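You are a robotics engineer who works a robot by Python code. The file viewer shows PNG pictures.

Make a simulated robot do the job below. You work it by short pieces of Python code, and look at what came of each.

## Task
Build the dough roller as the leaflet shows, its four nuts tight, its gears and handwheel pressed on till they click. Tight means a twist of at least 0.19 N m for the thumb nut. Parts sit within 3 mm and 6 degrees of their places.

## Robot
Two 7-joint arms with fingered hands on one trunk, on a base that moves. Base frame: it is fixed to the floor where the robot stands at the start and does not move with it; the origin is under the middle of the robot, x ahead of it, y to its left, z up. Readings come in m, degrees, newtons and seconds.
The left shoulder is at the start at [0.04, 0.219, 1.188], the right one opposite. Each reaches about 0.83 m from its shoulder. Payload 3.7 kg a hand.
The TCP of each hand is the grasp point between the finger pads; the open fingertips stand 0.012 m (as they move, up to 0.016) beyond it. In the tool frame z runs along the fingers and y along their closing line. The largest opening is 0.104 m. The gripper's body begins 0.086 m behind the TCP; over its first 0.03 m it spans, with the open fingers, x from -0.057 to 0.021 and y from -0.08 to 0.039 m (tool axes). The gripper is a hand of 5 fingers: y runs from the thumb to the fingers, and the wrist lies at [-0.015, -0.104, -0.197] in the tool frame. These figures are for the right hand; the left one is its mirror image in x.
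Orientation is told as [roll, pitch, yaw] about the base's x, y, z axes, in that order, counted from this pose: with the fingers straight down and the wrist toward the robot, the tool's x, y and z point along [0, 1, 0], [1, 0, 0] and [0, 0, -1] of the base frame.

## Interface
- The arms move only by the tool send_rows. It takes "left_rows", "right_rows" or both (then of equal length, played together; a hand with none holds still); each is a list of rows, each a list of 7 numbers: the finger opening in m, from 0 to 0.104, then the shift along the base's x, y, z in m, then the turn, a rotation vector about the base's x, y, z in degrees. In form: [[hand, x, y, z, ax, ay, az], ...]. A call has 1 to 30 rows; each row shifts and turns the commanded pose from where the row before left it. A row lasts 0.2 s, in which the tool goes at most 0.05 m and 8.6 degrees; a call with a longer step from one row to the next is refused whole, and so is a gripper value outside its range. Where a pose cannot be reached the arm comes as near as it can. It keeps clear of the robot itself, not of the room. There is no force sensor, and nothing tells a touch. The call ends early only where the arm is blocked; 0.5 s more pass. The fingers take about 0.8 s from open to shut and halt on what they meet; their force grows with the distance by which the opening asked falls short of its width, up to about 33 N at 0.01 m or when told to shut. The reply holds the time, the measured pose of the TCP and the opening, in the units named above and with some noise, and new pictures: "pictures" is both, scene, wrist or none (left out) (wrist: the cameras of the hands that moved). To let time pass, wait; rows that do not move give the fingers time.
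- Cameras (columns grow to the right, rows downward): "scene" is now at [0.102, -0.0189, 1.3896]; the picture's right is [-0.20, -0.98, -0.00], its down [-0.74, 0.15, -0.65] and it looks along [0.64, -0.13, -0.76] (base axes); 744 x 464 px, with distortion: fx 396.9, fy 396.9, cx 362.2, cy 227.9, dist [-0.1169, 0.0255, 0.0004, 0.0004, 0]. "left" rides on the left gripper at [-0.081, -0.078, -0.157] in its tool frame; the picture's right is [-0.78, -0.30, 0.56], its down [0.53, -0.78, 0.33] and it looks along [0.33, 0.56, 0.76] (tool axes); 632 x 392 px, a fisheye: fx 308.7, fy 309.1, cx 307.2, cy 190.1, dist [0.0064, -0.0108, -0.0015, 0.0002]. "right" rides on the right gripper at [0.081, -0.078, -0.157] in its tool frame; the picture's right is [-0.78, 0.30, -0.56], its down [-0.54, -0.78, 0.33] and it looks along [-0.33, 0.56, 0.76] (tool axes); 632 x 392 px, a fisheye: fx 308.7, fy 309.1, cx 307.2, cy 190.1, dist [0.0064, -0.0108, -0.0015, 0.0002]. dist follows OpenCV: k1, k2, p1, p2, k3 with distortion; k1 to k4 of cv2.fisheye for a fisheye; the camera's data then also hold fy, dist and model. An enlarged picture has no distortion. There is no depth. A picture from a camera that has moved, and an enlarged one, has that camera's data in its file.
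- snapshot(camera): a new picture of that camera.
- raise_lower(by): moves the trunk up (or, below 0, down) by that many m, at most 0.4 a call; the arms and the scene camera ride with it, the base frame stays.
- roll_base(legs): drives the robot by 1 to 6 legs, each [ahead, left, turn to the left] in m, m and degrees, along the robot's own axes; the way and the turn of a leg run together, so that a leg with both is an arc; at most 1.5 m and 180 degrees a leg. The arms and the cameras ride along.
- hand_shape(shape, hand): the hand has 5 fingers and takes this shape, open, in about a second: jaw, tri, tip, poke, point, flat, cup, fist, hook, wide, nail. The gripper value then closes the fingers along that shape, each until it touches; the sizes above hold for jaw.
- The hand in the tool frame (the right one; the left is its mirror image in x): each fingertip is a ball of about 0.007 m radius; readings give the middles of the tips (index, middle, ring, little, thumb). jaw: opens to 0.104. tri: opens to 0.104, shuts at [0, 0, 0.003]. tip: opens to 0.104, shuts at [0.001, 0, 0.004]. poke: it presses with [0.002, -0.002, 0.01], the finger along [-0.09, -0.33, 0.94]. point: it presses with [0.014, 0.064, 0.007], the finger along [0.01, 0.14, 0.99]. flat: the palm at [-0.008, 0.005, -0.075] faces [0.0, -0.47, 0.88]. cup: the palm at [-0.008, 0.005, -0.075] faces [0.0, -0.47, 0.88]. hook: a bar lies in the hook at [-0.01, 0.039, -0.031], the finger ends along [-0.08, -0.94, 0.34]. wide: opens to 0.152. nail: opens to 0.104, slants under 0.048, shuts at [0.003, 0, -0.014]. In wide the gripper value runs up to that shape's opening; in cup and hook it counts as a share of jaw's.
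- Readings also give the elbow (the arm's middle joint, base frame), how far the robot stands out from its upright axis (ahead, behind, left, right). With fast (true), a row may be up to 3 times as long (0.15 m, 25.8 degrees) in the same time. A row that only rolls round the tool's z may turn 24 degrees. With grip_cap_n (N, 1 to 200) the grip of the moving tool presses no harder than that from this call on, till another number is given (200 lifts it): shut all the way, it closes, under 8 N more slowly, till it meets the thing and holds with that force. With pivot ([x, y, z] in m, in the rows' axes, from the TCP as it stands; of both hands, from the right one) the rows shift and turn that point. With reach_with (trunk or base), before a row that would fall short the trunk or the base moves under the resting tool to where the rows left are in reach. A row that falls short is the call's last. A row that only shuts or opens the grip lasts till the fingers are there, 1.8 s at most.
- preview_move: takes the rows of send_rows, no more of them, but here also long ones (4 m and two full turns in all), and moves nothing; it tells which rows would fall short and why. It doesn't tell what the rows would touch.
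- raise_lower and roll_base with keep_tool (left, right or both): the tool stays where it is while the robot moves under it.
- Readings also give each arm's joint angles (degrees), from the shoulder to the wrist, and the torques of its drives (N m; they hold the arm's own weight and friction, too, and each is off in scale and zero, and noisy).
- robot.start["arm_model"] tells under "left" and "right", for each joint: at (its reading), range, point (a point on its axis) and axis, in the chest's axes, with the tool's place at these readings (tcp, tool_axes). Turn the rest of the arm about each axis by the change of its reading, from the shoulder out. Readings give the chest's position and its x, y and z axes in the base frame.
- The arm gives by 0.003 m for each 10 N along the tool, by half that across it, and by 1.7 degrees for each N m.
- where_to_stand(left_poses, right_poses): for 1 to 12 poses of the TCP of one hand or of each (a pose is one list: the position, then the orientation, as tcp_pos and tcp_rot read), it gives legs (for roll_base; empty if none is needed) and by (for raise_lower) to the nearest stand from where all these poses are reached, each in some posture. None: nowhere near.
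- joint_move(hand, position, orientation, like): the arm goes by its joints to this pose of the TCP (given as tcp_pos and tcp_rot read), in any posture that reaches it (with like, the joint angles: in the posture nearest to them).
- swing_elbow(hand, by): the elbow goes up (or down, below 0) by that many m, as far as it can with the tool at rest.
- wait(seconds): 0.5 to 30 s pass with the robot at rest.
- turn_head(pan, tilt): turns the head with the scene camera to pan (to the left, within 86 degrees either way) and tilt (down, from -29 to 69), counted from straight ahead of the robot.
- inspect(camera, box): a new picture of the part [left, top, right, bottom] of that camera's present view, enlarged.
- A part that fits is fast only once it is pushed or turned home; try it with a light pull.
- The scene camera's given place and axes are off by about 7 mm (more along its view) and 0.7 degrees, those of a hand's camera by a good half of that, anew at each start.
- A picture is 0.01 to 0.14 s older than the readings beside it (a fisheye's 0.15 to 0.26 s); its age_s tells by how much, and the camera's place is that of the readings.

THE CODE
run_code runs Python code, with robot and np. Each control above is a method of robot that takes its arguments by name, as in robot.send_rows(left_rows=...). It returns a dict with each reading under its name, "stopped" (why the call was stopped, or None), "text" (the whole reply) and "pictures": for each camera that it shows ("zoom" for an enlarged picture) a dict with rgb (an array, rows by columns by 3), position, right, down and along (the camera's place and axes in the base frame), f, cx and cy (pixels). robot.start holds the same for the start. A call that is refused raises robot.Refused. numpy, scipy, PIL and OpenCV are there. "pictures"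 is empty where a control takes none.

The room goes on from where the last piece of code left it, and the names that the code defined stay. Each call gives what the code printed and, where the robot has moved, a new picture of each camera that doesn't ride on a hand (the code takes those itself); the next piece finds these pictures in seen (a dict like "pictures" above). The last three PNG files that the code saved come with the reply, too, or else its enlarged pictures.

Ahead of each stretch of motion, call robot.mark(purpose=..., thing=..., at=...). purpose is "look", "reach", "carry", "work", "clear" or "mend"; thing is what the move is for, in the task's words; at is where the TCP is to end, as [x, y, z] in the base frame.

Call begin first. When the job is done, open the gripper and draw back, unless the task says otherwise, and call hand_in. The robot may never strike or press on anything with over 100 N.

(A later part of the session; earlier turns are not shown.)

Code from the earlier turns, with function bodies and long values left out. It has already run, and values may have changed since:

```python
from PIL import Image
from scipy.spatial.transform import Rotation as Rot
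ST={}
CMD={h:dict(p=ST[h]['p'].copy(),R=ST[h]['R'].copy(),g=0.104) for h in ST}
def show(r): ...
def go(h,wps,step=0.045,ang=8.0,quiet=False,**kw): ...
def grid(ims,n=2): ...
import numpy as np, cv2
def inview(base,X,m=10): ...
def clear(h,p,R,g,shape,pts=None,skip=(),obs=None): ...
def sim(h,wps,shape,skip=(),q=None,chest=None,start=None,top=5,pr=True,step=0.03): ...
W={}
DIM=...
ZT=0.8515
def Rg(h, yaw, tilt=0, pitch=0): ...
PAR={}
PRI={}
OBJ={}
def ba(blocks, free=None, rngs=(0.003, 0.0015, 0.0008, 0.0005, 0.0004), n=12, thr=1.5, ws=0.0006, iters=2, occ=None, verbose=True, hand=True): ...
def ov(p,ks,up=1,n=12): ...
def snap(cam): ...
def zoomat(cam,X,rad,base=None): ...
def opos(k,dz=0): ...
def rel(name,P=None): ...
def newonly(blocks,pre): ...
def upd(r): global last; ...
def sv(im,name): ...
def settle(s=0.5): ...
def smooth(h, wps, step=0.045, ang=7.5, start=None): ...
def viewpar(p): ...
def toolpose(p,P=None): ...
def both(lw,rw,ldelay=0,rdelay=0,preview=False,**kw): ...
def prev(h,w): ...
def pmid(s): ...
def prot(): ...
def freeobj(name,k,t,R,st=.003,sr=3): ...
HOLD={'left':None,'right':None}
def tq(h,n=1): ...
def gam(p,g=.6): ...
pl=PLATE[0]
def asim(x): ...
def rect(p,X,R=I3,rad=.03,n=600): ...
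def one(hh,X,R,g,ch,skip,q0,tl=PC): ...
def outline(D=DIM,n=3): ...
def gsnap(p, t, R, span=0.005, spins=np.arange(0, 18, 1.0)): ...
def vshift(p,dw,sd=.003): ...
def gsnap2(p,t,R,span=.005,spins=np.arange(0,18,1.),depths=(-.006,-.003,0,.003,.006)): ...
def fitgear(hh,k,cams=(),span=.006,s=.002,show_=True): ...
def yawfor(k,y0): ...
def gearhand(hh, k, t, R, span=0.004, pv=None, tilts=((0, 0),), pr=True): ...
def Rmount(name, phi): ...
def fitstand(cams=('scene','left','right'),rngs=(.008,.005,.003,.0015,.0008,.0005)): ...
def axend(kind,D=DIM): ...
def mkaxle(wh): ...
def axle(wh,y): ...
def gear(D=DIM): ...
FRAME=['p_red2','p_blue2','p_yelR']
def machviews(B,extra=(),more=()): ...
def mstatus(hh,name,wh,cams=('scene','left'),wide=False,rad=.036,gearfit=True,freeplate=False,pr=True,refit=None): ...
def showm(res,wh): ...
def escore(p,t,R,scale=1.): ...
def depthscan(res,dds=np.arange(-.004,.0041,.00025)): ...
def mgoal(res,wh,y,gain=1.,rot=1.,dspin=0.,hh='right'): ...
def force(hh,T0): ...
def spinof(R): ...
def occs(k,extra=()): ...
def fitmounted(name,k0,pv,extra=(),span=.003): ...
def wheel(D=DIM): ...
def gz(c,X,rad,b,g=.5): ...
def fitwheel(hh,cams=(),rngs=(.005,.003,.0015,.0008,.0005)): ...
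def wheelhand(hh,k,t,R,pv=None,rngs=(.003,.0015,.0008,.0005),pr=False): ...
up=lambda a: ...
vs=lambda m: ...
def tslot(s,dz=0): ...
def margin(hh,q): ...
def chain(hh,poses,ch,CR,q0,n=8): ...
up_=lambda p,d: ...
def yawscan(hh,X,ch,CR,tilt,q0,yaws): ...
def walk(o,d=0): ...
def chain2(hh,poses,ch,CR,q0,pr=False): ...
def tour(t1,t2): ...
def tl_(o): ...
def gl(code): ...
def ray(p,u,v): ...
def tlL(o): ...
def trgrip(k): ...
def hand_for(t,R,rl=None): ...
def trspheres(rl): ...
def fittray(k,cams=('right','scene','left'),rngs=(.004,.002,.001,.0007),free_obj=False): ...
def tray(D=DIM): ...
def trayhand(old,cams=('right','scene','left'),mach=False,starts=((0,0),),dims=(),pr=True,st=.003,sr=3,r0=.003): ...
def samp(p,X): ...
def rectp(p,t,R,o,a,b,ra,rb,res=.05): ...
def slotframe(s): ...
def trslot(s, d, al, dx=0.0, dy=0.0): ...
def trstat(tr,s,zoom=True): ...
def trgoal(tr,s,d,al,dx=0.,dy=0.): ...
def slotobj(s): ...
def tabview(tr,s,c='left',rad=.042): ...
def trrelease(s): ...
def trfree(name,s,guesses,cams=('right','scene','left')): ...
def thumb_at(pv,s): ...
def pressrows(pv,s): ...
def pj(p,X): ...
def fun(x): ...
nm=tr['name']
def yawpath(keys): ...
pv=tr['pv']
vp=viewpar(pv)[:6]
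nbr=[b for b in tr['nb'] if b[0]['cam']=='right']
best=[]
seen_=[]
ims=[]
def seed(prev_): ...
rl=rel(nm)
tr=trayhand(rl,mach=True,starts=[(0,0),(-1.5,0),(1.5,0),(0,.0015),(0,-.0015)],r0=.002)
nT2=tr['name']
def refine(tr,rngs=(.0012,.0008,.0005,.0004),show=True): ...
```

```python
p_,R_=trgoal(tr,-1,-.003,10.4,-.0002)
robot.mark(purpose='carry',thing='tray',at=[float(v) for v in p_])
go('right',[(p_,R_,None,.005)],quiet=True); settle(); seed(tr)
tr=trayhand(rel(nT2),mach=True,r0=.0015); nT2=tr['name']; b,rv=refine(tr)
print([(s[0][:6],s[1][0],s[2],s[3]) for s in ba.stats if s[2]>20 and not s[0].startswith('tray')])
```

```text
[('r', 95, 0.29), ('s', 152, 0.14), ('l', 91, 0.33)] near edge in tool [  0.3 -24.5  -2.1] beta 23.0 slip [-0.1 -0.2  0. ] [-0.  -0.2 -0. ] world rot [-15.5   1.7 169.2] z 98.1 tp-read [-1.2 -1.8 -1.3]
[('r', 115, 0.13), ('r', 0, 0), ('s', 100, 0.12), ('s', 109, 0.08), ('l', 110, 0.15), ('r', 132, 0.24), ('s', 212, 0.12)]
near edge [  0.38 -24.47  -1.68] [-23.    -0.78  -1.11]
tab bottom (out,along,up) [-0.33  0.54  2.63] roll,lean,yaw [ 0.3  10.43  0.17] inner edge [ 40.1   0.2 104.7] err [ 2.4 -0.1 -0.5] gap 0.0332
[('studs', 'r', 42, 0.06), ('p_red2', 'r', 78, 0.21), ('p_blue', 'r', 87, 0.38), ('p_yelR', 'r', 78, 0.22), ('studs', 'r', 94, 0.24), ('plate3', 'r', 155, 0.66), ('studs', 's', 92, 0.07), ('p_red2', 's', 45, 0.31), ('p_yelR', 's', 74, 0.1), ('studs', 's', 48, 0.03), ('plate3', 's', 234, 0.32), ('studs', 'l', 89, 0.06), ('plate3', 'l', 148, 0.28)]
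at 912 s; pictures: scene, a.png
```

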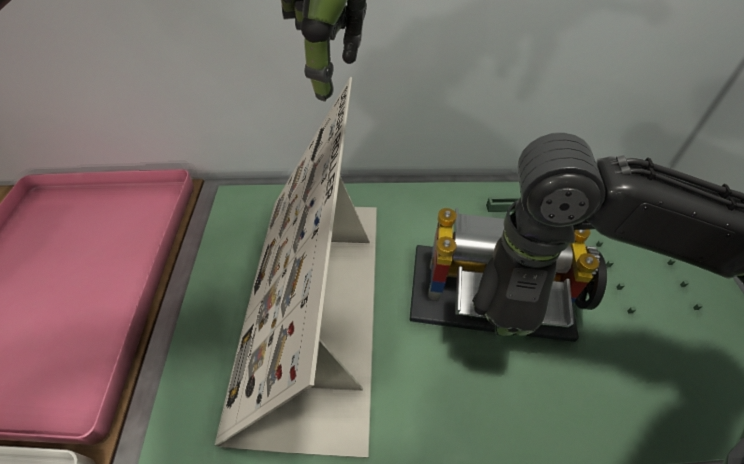

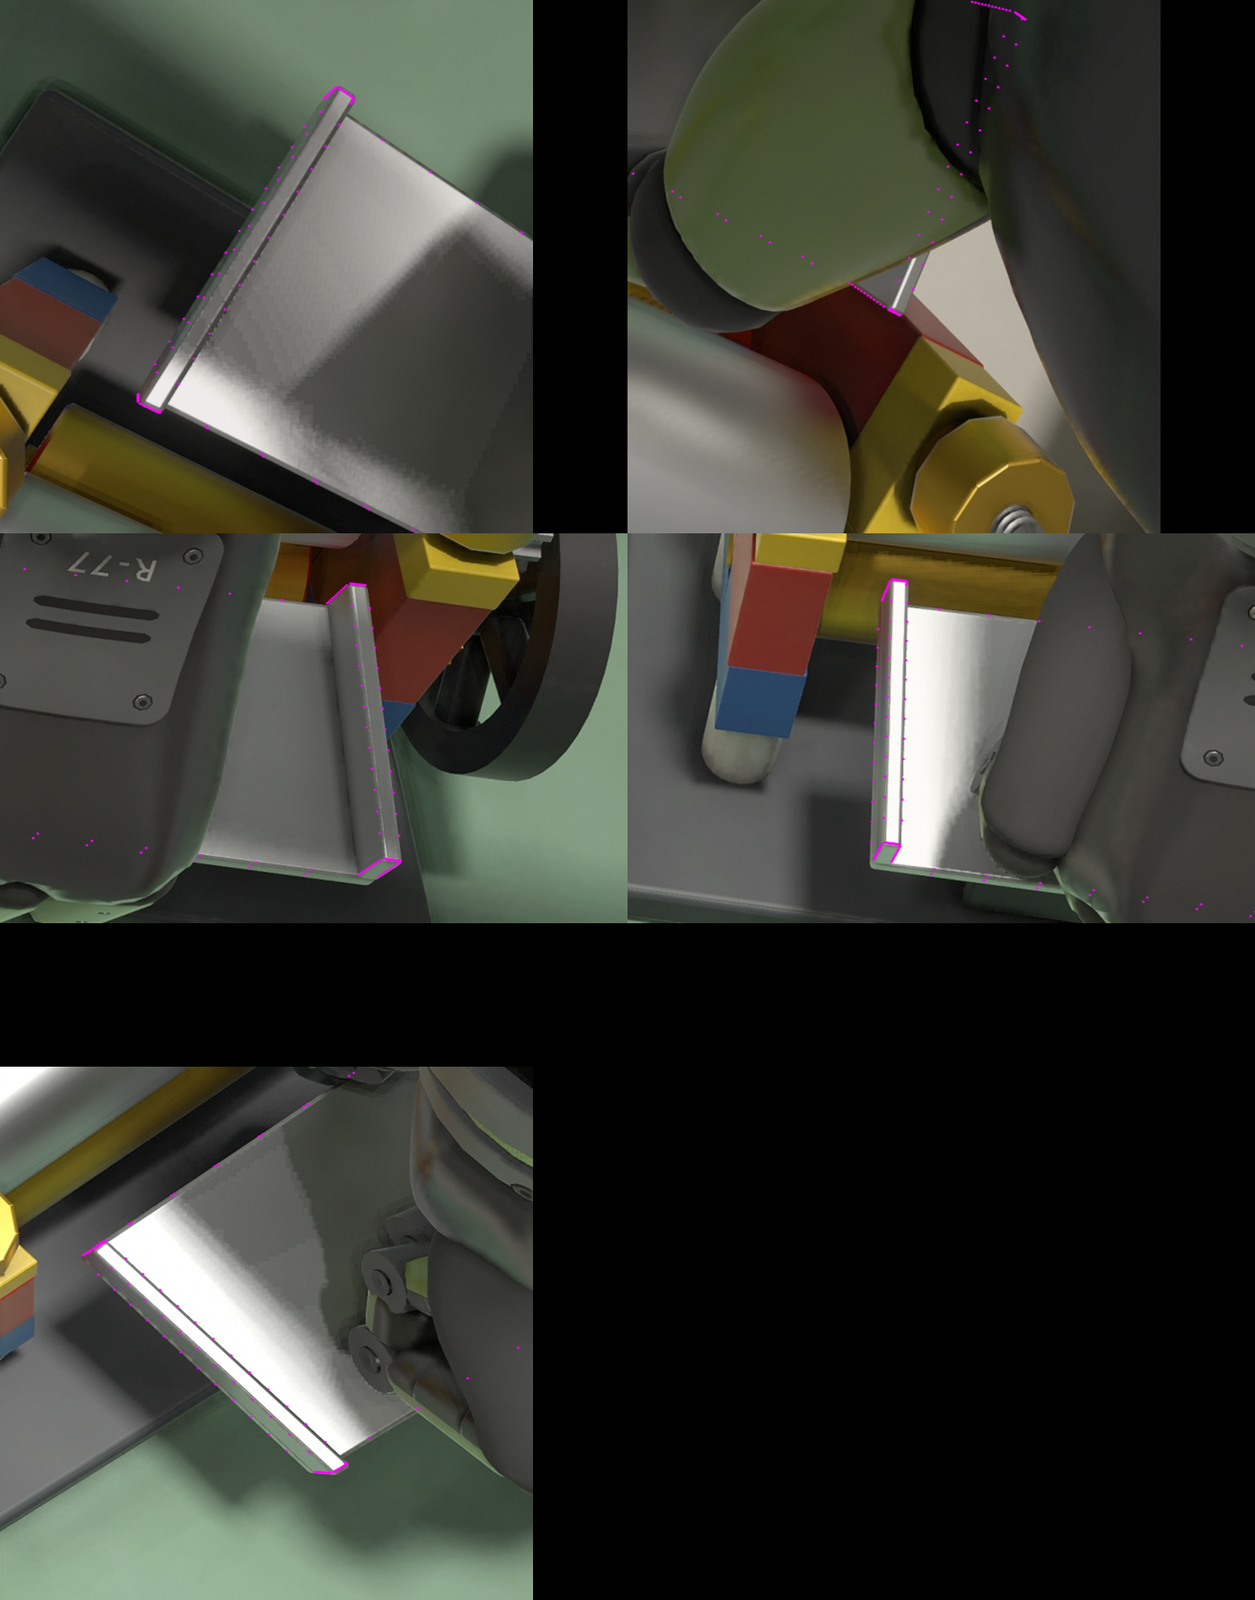

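```python
T0=tq('right')
pa,Ra=trgoal(tr,-1,.0006,10.3,-.0002); p_,R_=trgoal(tr,-1,.0032,9.9,.0008)
robot.mark(purpose='carry',thing='tray',at=[float(v) for v in p_])
go('right',[(pa,Ra,None,.0018),(p_,R_,None,.0015)],quiet=True); settle(); seed(tr)
tr=trayhand(rel(nT2),mach=True,r0=.0015); nT2=tr['name']; b,rv=refine(tr); print(force('right',T0))
```

```text
[('r', 87, 0.21), ('s', 156, 0.16), ('l', 92, 0.45)] near edge in tool [ -0.1 -24.5  -2.4] beta 22.6 slip [-0.2 -0.  -0.6] [ 0.4  0.1 -0.6] world rot [-15.    1.5 169.6] z 93.1 tp-read [-0.7 -1.2 -0.1]
[('r', 118, 0.12), ('r', 0, 0), ('s', 99, 0.15), ('s', 107, 0.09), ('l', 110, 0.28), ('r', 126, 0.23), ('s', 218, 0.13)]
near edge [ -0.06 -24.5   -2.23] [-22.65  -0.52  -1.65]
tab bottom (out,along,up) [-0.13 -0.19 -2.32] roll,lean,yaw [ 0.22 10.1   0.51] inner edge [39.9 -0.6 99.6] err [ 2.2  0.4 -1.2] gap 0.0319
[-0.6 -0.3 -0.9]
at 914 s; pictures: scene, a.png
```

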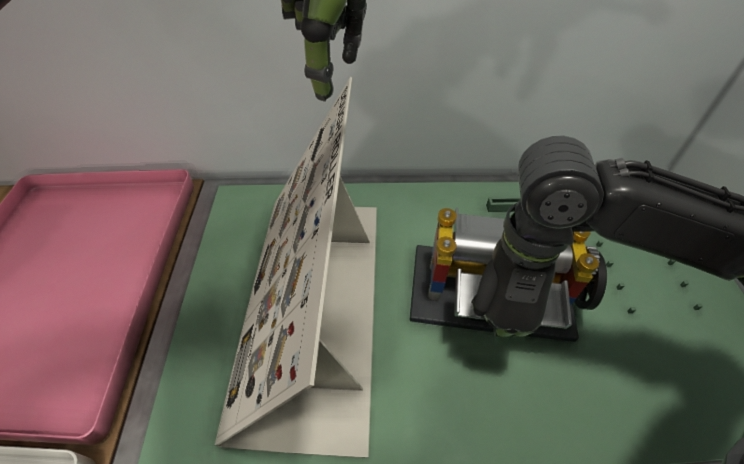

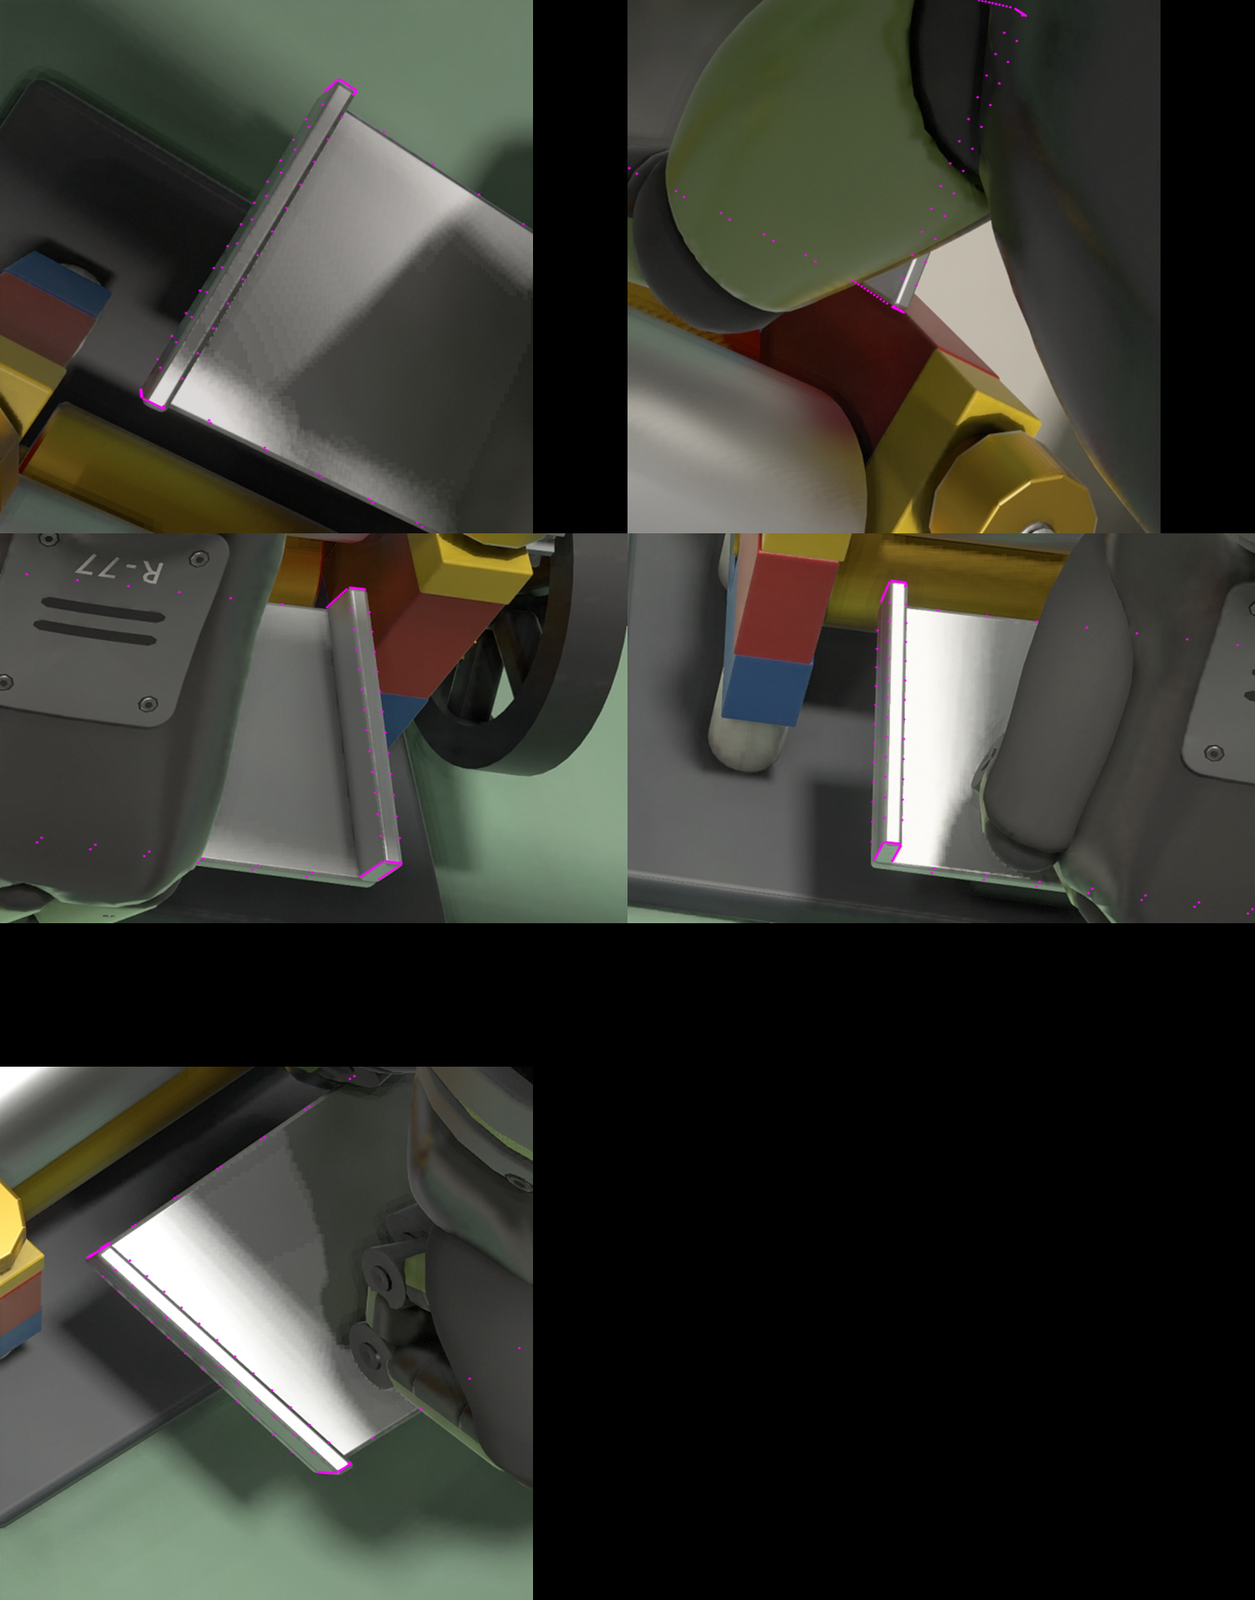

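```python
pa,Ra=trgoal(tr,-1,.0065,8.3,.0003); p_,R_=trgoal(tr,-1,.0105,6.3,.0003)
robot.mark(purpose='carry',thing='tray',at=[float(v) for v in p_])
go('right',[(pa,Ra,None,.002),(p_,R_,None,.002)],quiet=True); settle(); seed(tr)
tr=trayhand(rel(nT2),mach=True,r0=.0015); nT2=tr['name']; im0=np.asarray(Image.open('a.png')); b,rv=refine(tr,show=False); print(force('right',T0),last['right_fingertips'])
```

```text
[('r', 94, 0.24), ('s', 155, 0.15), ('l', 87, 0.38)] near edge in tool [  0.1 -25.   -2.5] beta 22.3 slip [ 0.3 -0.4 -0.1] [ 0.4 -0.1 -0.2] world rot [-10.1   1.1 169.5] z 86.2 tp-read [-1.8 -1.9 -1.7]
[('r', 116, 0.12), ('r', 0, 0), ('s', 101, 0.16), ('s', 106, 0.09), ('l', 117, 0.2), ('r', 133, 0.24), ('s', 219, 0.16)]
near edge [  0.16 -24.97  -2.33] [-22.34  -0.48  -1.85]
tab bottom (out,along,up) [ -0.82   0.61 -10.08] roll,lean,yaw [0.27 6.71 0.06] inner edge [35.3  0.3 91. ] err [ 1.5 -0.4  0.6] gap 0.0318
[-1.4  0.   0.3] [[0.0094, 0.0247, 0.0049], [-0.0089, 0.0149, 0.004], [-0.0253, -0.0043, -0.0664], [-0.0369, -0.0048, -0.0699], [0.0003, -0.0282, 0.0029]]
at 916 s; pictures: scene, a.png
```

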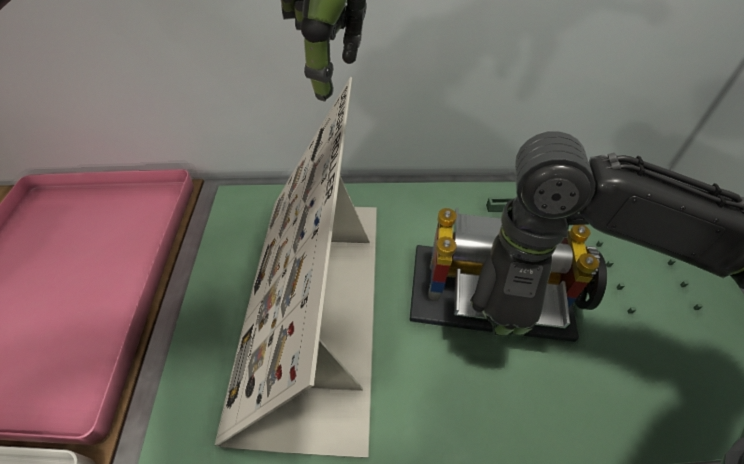

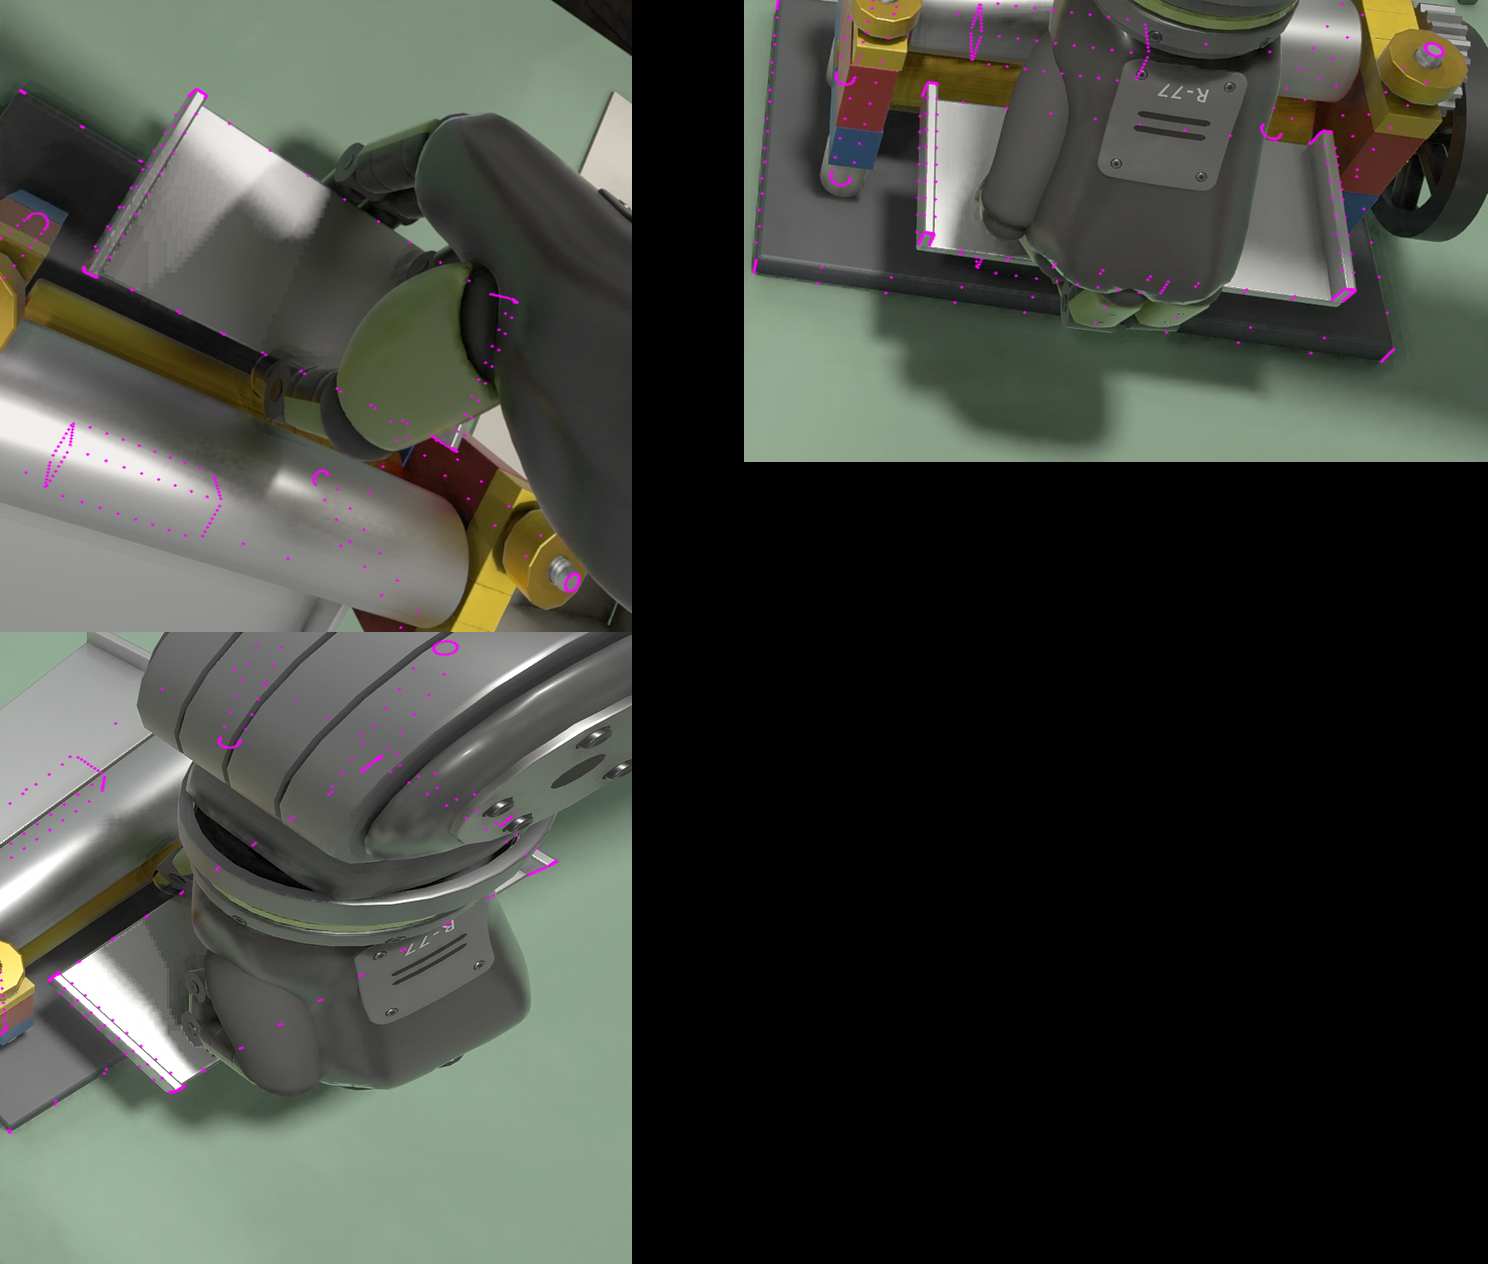

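```python
VS0=[PAR[m] for m in viewpar(tr['pv'])[:3]]
trrelease(-1); HOLD['right']=None; seed(tr)
fr2=trfree('tN1',-1,[(.0212,2.9),(.014,5),(.0102,6.8),(.018,3.6)]); print((thumb_at(fr2['pv'],-1)*1000).round(1),last['right_joint angles'])
```

```text
0.0472 [[0.0089, 0.0313, 0.0041], [-0.0094, 0.0305, 0.0038], [-0.0256, -0.0066, -0.0564], [-0.0352, -0.0078, -0.0639], [-0.0008, -0.0323, 0.0025]]
0.0693 [[0.0084, 0.0424, 0.0041], [-0.0083, 0.0426, 0.0029], [-0.025, -0.0068, -0.055], [-0.0365, -0.0081, -0.0621], [0.0, -0.0428, 0.0033]]
[('p_re', 'r', 44, 0.25), ('p_bl', 'r', 49, 0.46), ('p_ye', 'r', 46, 0.14), ('stud', 'r', 54, 0.16), ('plat', 'r', 84, 0.73), ('tN1_', 'r', 80, 0.1), ('tN1_', 's', 122, 0.12), ('tN1_', 'l', 70, 0.34)]
tab bottom (out,along,up) [ -0.85   0.3  -20.75] roll,lean,yaw [-0.12  3.01  0.05] inner edge [31.1  0.4 79.2] err [ 2.8 -0.4  0. ] gap 0.0693
sheet centre off its place [2.4  0.43 0.32]
[ 29.    0.2 102. ] [60.3, 63.3, -61.2, 132.1, 89.4, -100.1, -92.2]
at 919 s; pictures: scene, a.png
```

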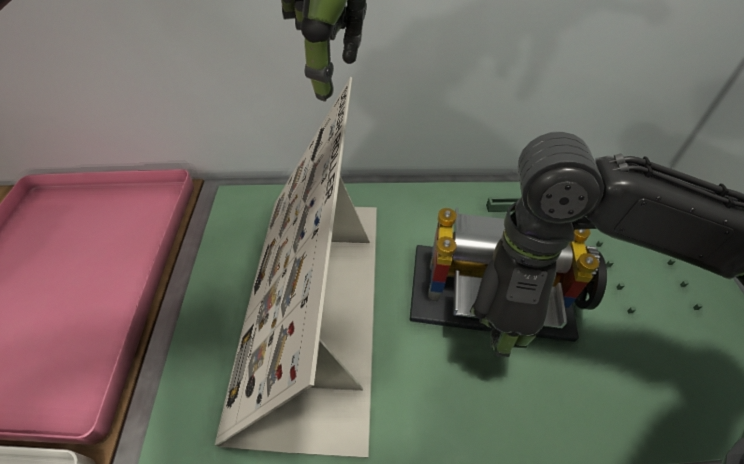

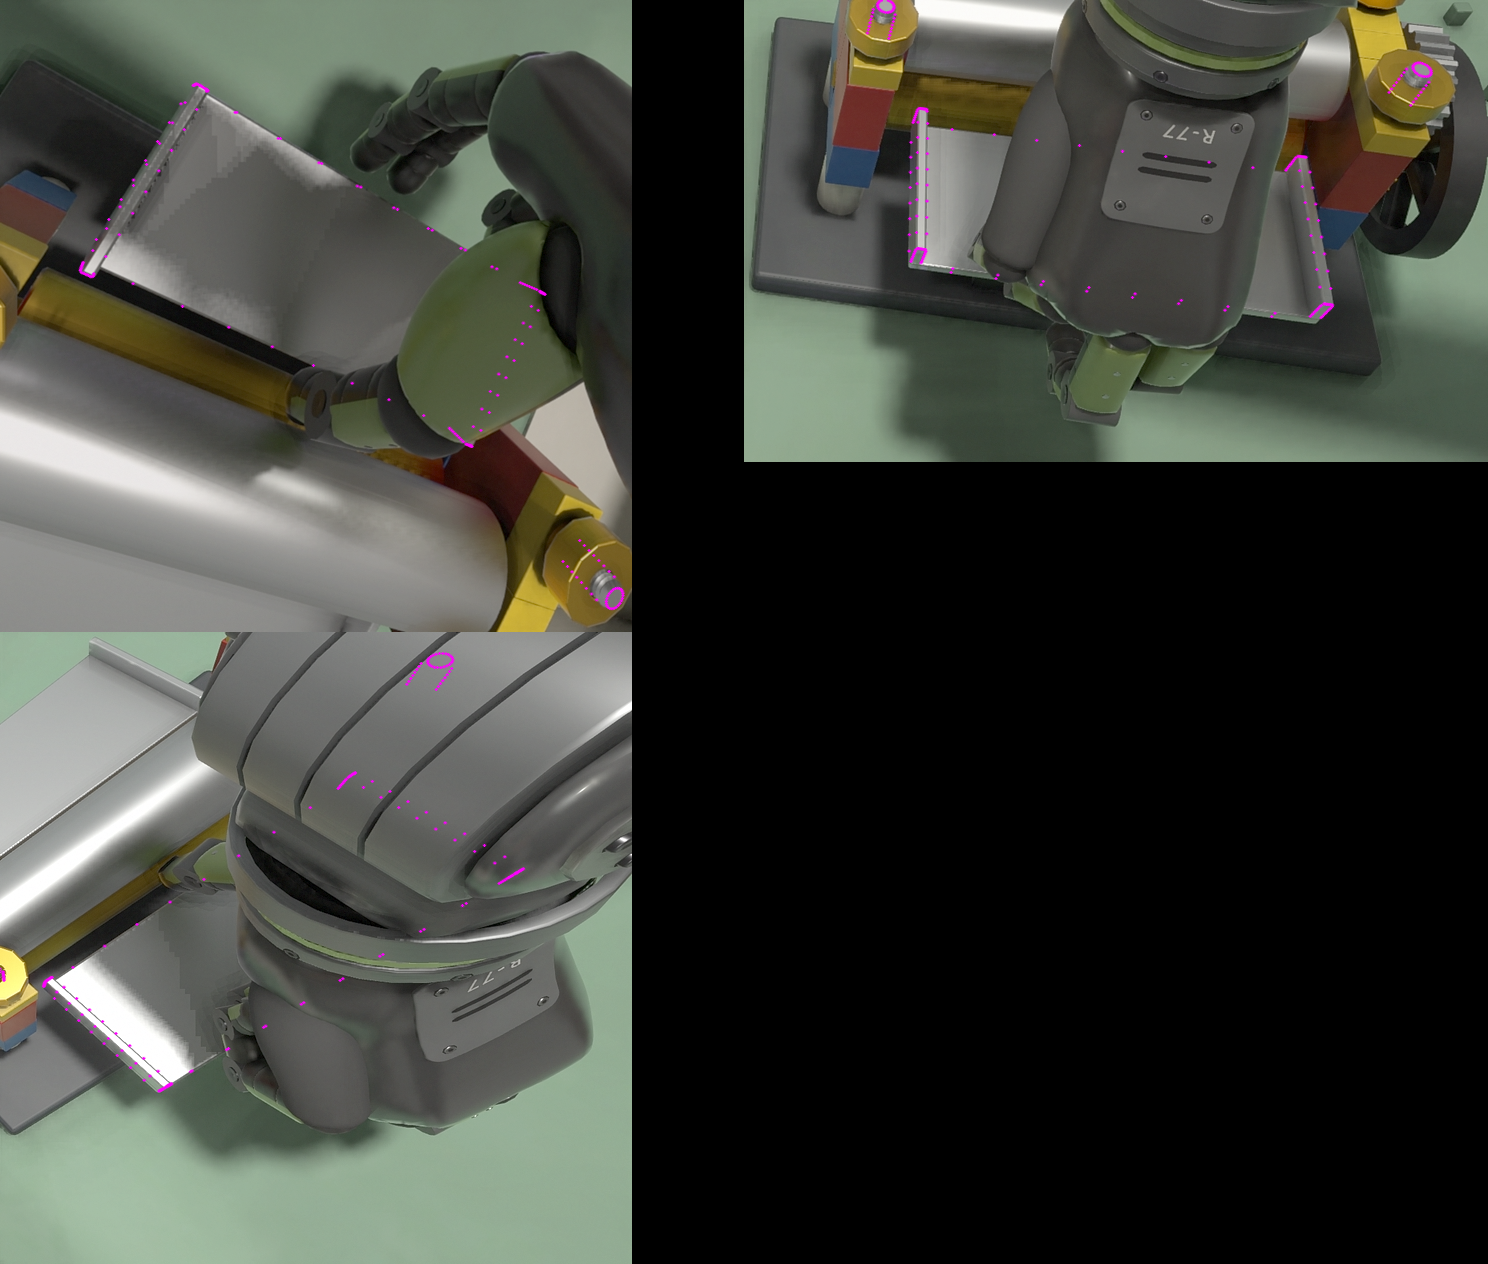

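```python
W['trN']=OBJ[fr2['kk']][0](PAR); MOUNT=['trF','trN']
o,S=slotframe(-1); th=thumb_at(fr2['pv'],-1); c0=CMD['right']['p'].copy(); Rn=CMD['right']['R'].copy()
Pn={k:c0+S@(np.array([x/1000,th[1],z/1000])-th) for k,(x,z) in dict(a=(46,100),b=(52,91),c=(52,82.5),d=(52,92),e=(56,125)).items()}
print({k:v.round(4) for k,v in Pn.items()},c0)
wpn=[(Pn['a'],None,None,.012),(Pn['b'],None,None,.008),(Pn['c'],None,None,.003)]
q,end,oo,e=sim('right',wpn,'tri',top=4)
wback=[(Pn['d'],None,None,.005)]+smooth('right',[(Pn['e'],Rn,.075),(np.array([.525,-.20,1.05]),Rg('right',150,0,-28),.095),(np.array([.53,-.36,1.10]),Rg('right',95,0,-20),.104)],start=dict(p=Pn['d'],R=Rn,g=.07))
q,end,oo,e=sim('right',wback,'tri',q=q,start=end,top=8,step=.012); print(prev('right',wpn+wback))
print([(c[0],c[1]) for c in[clear('right',p,R,g,'tri',None,())[0] for p,R,g,s in wback[1:]]])
```

```text
{'a': array([ 0.537 , -0.1422,  0.9413]), 'b': array([ 0.5311, -0.1411,  0.9323]), 'c': array([ 0.5311, -0.1411,  0.9238]), 'd': array([ 0.5311, -0.1411,  0.9333]), 'e': array([ 0.5272, -0.1404,  0.9663])} [ 0.5537 -0.1452  0.9434]
right n 3 ikerr 0.000 q [ 57.  64. -63. 135.  86. -97. -90.] elbow [ 0.44 -0.4   1.12] [(-3, 'trN', 'thumbtip', 2), (18, 'rollS', 'thumbtip', 0), (27, 'rollG', 'thumbtip', 2), (35, 'table', 'indextip', 2)]
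right n 31 ikerr 0.000 q [  74.   99.  -51.  108.  117. -105.  -69.] elbow [ 0.29 -0.47  1.21] [(6, 'trN', 'thumbtip', 0), (24, 'rollS', 'thumbtip', 1), (31, 'rollG', 'thumbtip', 0), (45, 'table', 'indextip', 0), (51, 'plate', 'thumbtip', 0), (59, 'nut@NR', 'thumbtip', 9), (68, 'red1', 'little', 0), (68, 'yelL', 'little', 0)]
every row is in reach
[(34, 'rollS'), (58, 'rollS'), (64, 'plate'), (72, 'plate'), (85, 'plate'), (81, 'nut@NR'), (79, 'nut@NR'), (80, 'nut@NR'), (82, 'nut@NR'), (86, 'nut@NR'), (92, 'nut@NR')]
at 919 s; pictures: scene
```

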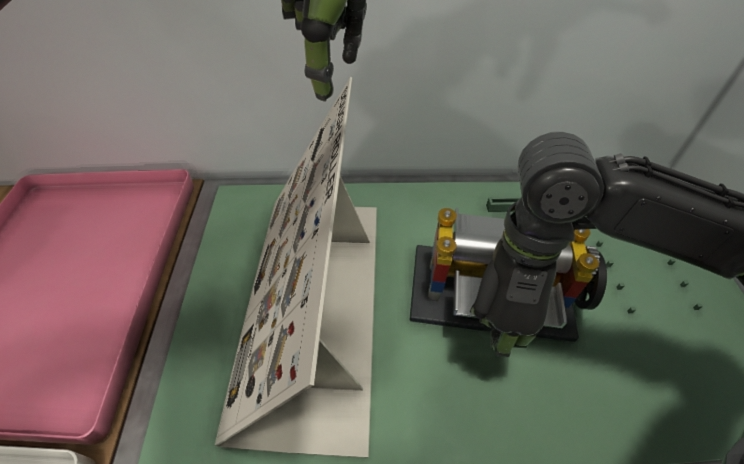

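```python
T0=tq('right')
robot.mark(purpose='work',thing='tray',at=[float(v) for v in Pn['c']])
go('right',wpn,quiet=True); settle(); print(force('right',T0)); seed(fr2); VS0=[PAR[m] for m in viewpar(fr2['pv'])[:3]]; MOUNT=['trF']
fr3=trfree('tN2',-1,[(.0212,2.9),(.0214,0)]); print((thumb_at(fr3['pv'],-1)*1000).round(1)); MOUNT=['trF','trN']
```

```text
[-1.3 -0.2 -6.7]
[('p_re', 'r', 43, 0.36), ('p_bl', 'r', 43, 0.54), ('p_ye', 'r', 46, 0.19), ('stud', 'r', 54, 0.26), ('plat', 'r', 45, 0.89), ('tN2_', 'r', 103, 0.24), ('tN2_', 's', 104, 0.15), ('tN2_', 'l', 74, 0.39)]
tab bottom (out,along,up) [ -1.6    0.66 -21.1 ] roll,lean,yaw [0.06 1.07 0.01] inner edge [28.2  0.6 78.1] err [ 2.7 -0.   1.2] gap 0.0712
sheet centre off its place [-0.44  0.59  0.25]
[51.3  1.  84.7]
at 922 s; pictures: scene, a.png
```

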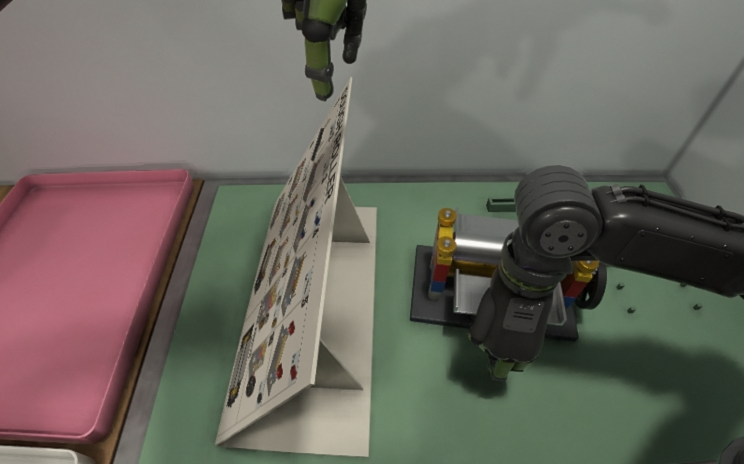

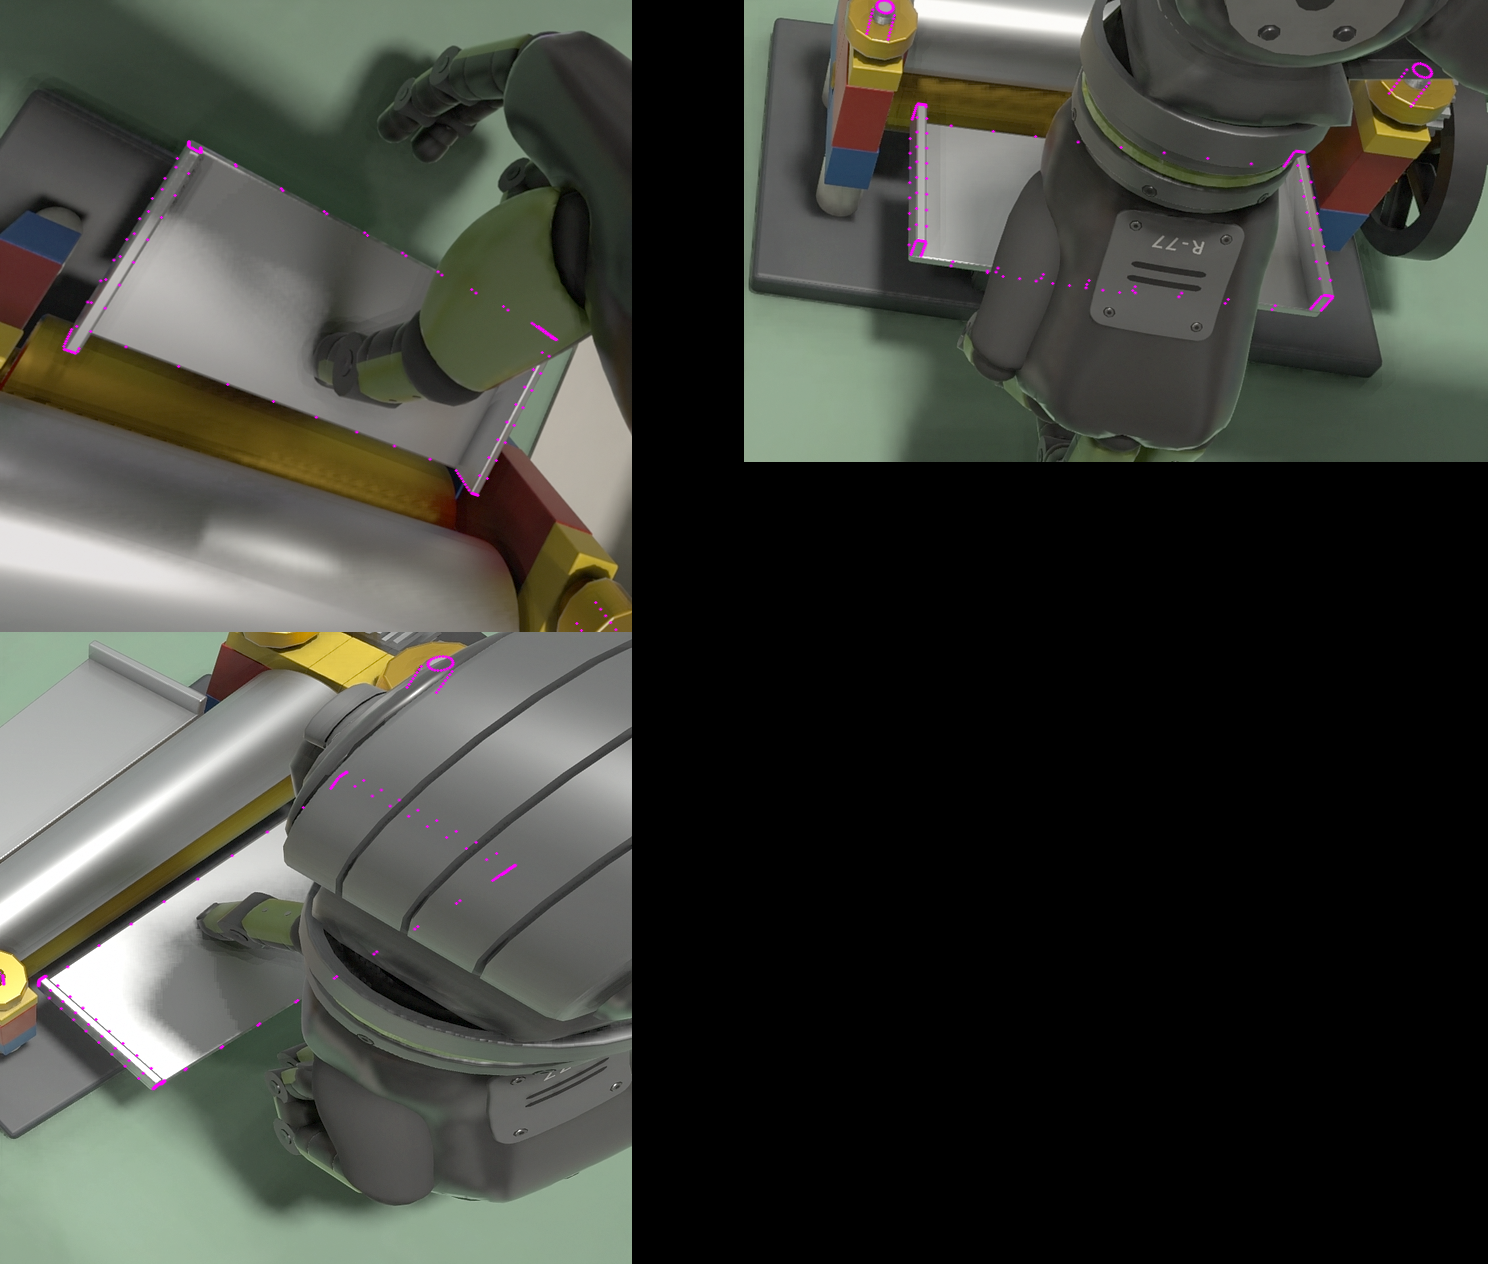

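```python
robot.mark(purpose='clear',thing='tray',at=[.53,-.36,1.10])
lw=[(None,None,.104)]
print(both(lw,wback,ldelay=6,preview=True)); r=both(lw,wback,ldelay=6); settle(); show(last)
MOUNT=['trN']; fa=trfree('tF2',1,[(.0212,2.9),(.0214,0)],cams=('scene','left'))
MOUNT=['trF']; fb=trfree('tN3',-1,[(.0212,2.9),(.0214,0)],cams=('scene','left')); MOUNT=['trF','trN']
B={c:snap(c) for c in('scene','left','right')}
sv(grid([gz(c,opos(pl,.07),.16,B[c],g=.7)['rgb'] for c in B if inview(B[c],opos(pl,.07),3)]+[gz('scene',axle('G',-.115)+[0,0,.02],.07,B['scene'],g=.6)['rgb']],2),'a.png')
```

```text
every row is in reach
left [0.6278 0.0636 1.2311] [  0.3   0.1 -18.6] gap 0.0977 err [-0.2 -0.9  1.2]
right [ 0.5278 -0.3588  1.0984] [ 0.1 19.8 95. ] gap 0.1007 err [-2.2  1.2 -1.6]
[('tF2_', 's', 70, 0.1), ('tF2_', 'l', 141, 0.18)]
tab bottom (out,along,up) [ -1.39   0.23 -20.51] roll,lean,yaw [-0.1   3.45  0.01] inner edge [31.   0.3 79.6] err [-2.4  0.8 -1.6] gap 0.1007
sheet centre off its place [2.33 0.34 0.49]
[('tN3_', 's', 144, 0.11), ('tN3_', 'l', 146, 0.28)]
tab bottom (out,along,up) [ -1.     0.49 -21.07] roll,lean,yaw [-0.03  3.   -0.03] inner edge [30.9  0.5 78.9] err [ 2.4 -0.8 -1.6] gap 0.1007
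sheet centre off its place [ 2.23  0.52 -0.  ]
at 934 s; pictures: scene, a.png
```

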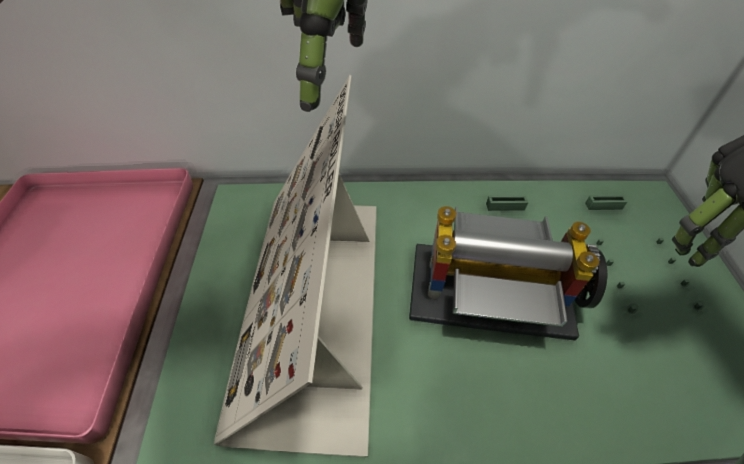

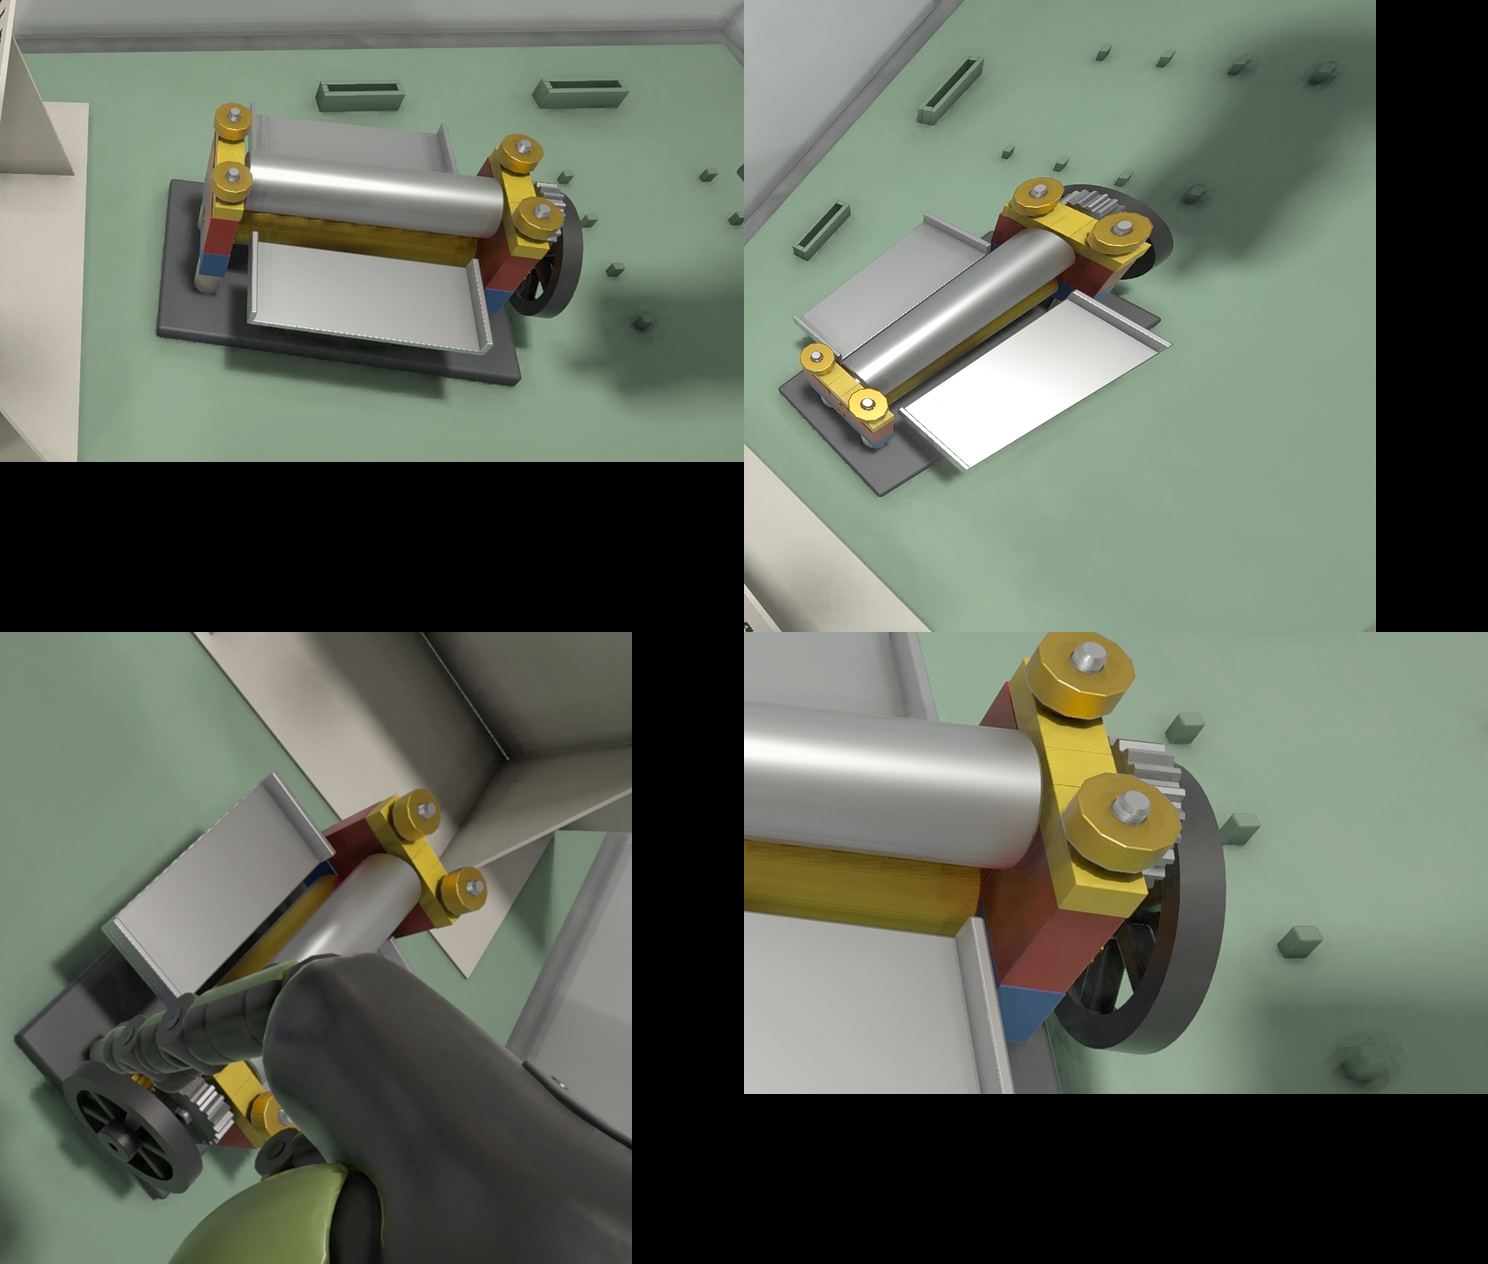

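```python
nb=[]
for c in B:
    for m in viewpar(B[c])[:3]: PRI[m]=(0.,.003 if c!='scene' else .001)
    for X_,rad,ks_ in((pmid('L')-[0,0,.03],.062,['studs']),(pmid('R')-[0,0,.03],.062,FRAME+['studs']),(opos(pl,.02),.15,[pl])):
        if not inview(B[c],X_,3): continue
        p=zoomat(c,X_,rad,B[c])
        for k in ks_: q=dict(p); q['occ']=occs(k,[W['trF'],W['trN'],W['gW']]); nb.append((q,k))
vs=lambda m:m.startswith('v(') and newonly(nb,[])(m); ba(nb,free=vs,rngs=(.004,.003,.0015,.0008),verbose=False,n=6)
kw_=freeobj('wfin','wheel',W['gW'][1],W['gW'][2],.002,2); pw=[]
for c in B:
    p=gz(c,W['gW'][1],.06,B[c],g=.5); p['occ']=occs('',[W['trN'],W['trF']]); pw.append(p)
ba([(p,kw_) for p in pw],free=lambda m:m.startswith('wfin.'),rngs=(.002,.001,.0006),n=14)
_,t,R=OBJ[kw_][0](PAR); c_=opos(pl,0); print('wheel inner face in plate frame',(prot().T@(t-[c_[0],c_[1],ZT])*1000).round(1),'axis',(prot().T@R[:,2]).round(3))
sv(grid([ov(p,[kw_,'gS','gG'] if 'gS' in OBJ else [kw_],n=4) for p in pw],2),'a.png')
sv(grid([gz('scene',pmid(s)-[0,0,.012],.045,B['scene'],g=.7)['rgb'] for s in'LR']+[gz('right',pmid('L')-[0,0,.012],.05,B['right'],g=.7)['rgb'],gz('left',pmid('R')-[0,0,.012],.05,B['left'],g=.7)['rgb']],2),'b.png')
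```

```text
[('wfin', 'scene', 64, 0.23), ('wfin', 'left', 43, 0.15), ('wfin', 'right', 203, 0.07)]
wheel inner face in plate frame [   0.8 -123.1   64.7] axis [ 0.002 -1.     0.   ]
at 940 s; pictures: a.png, b.png
```

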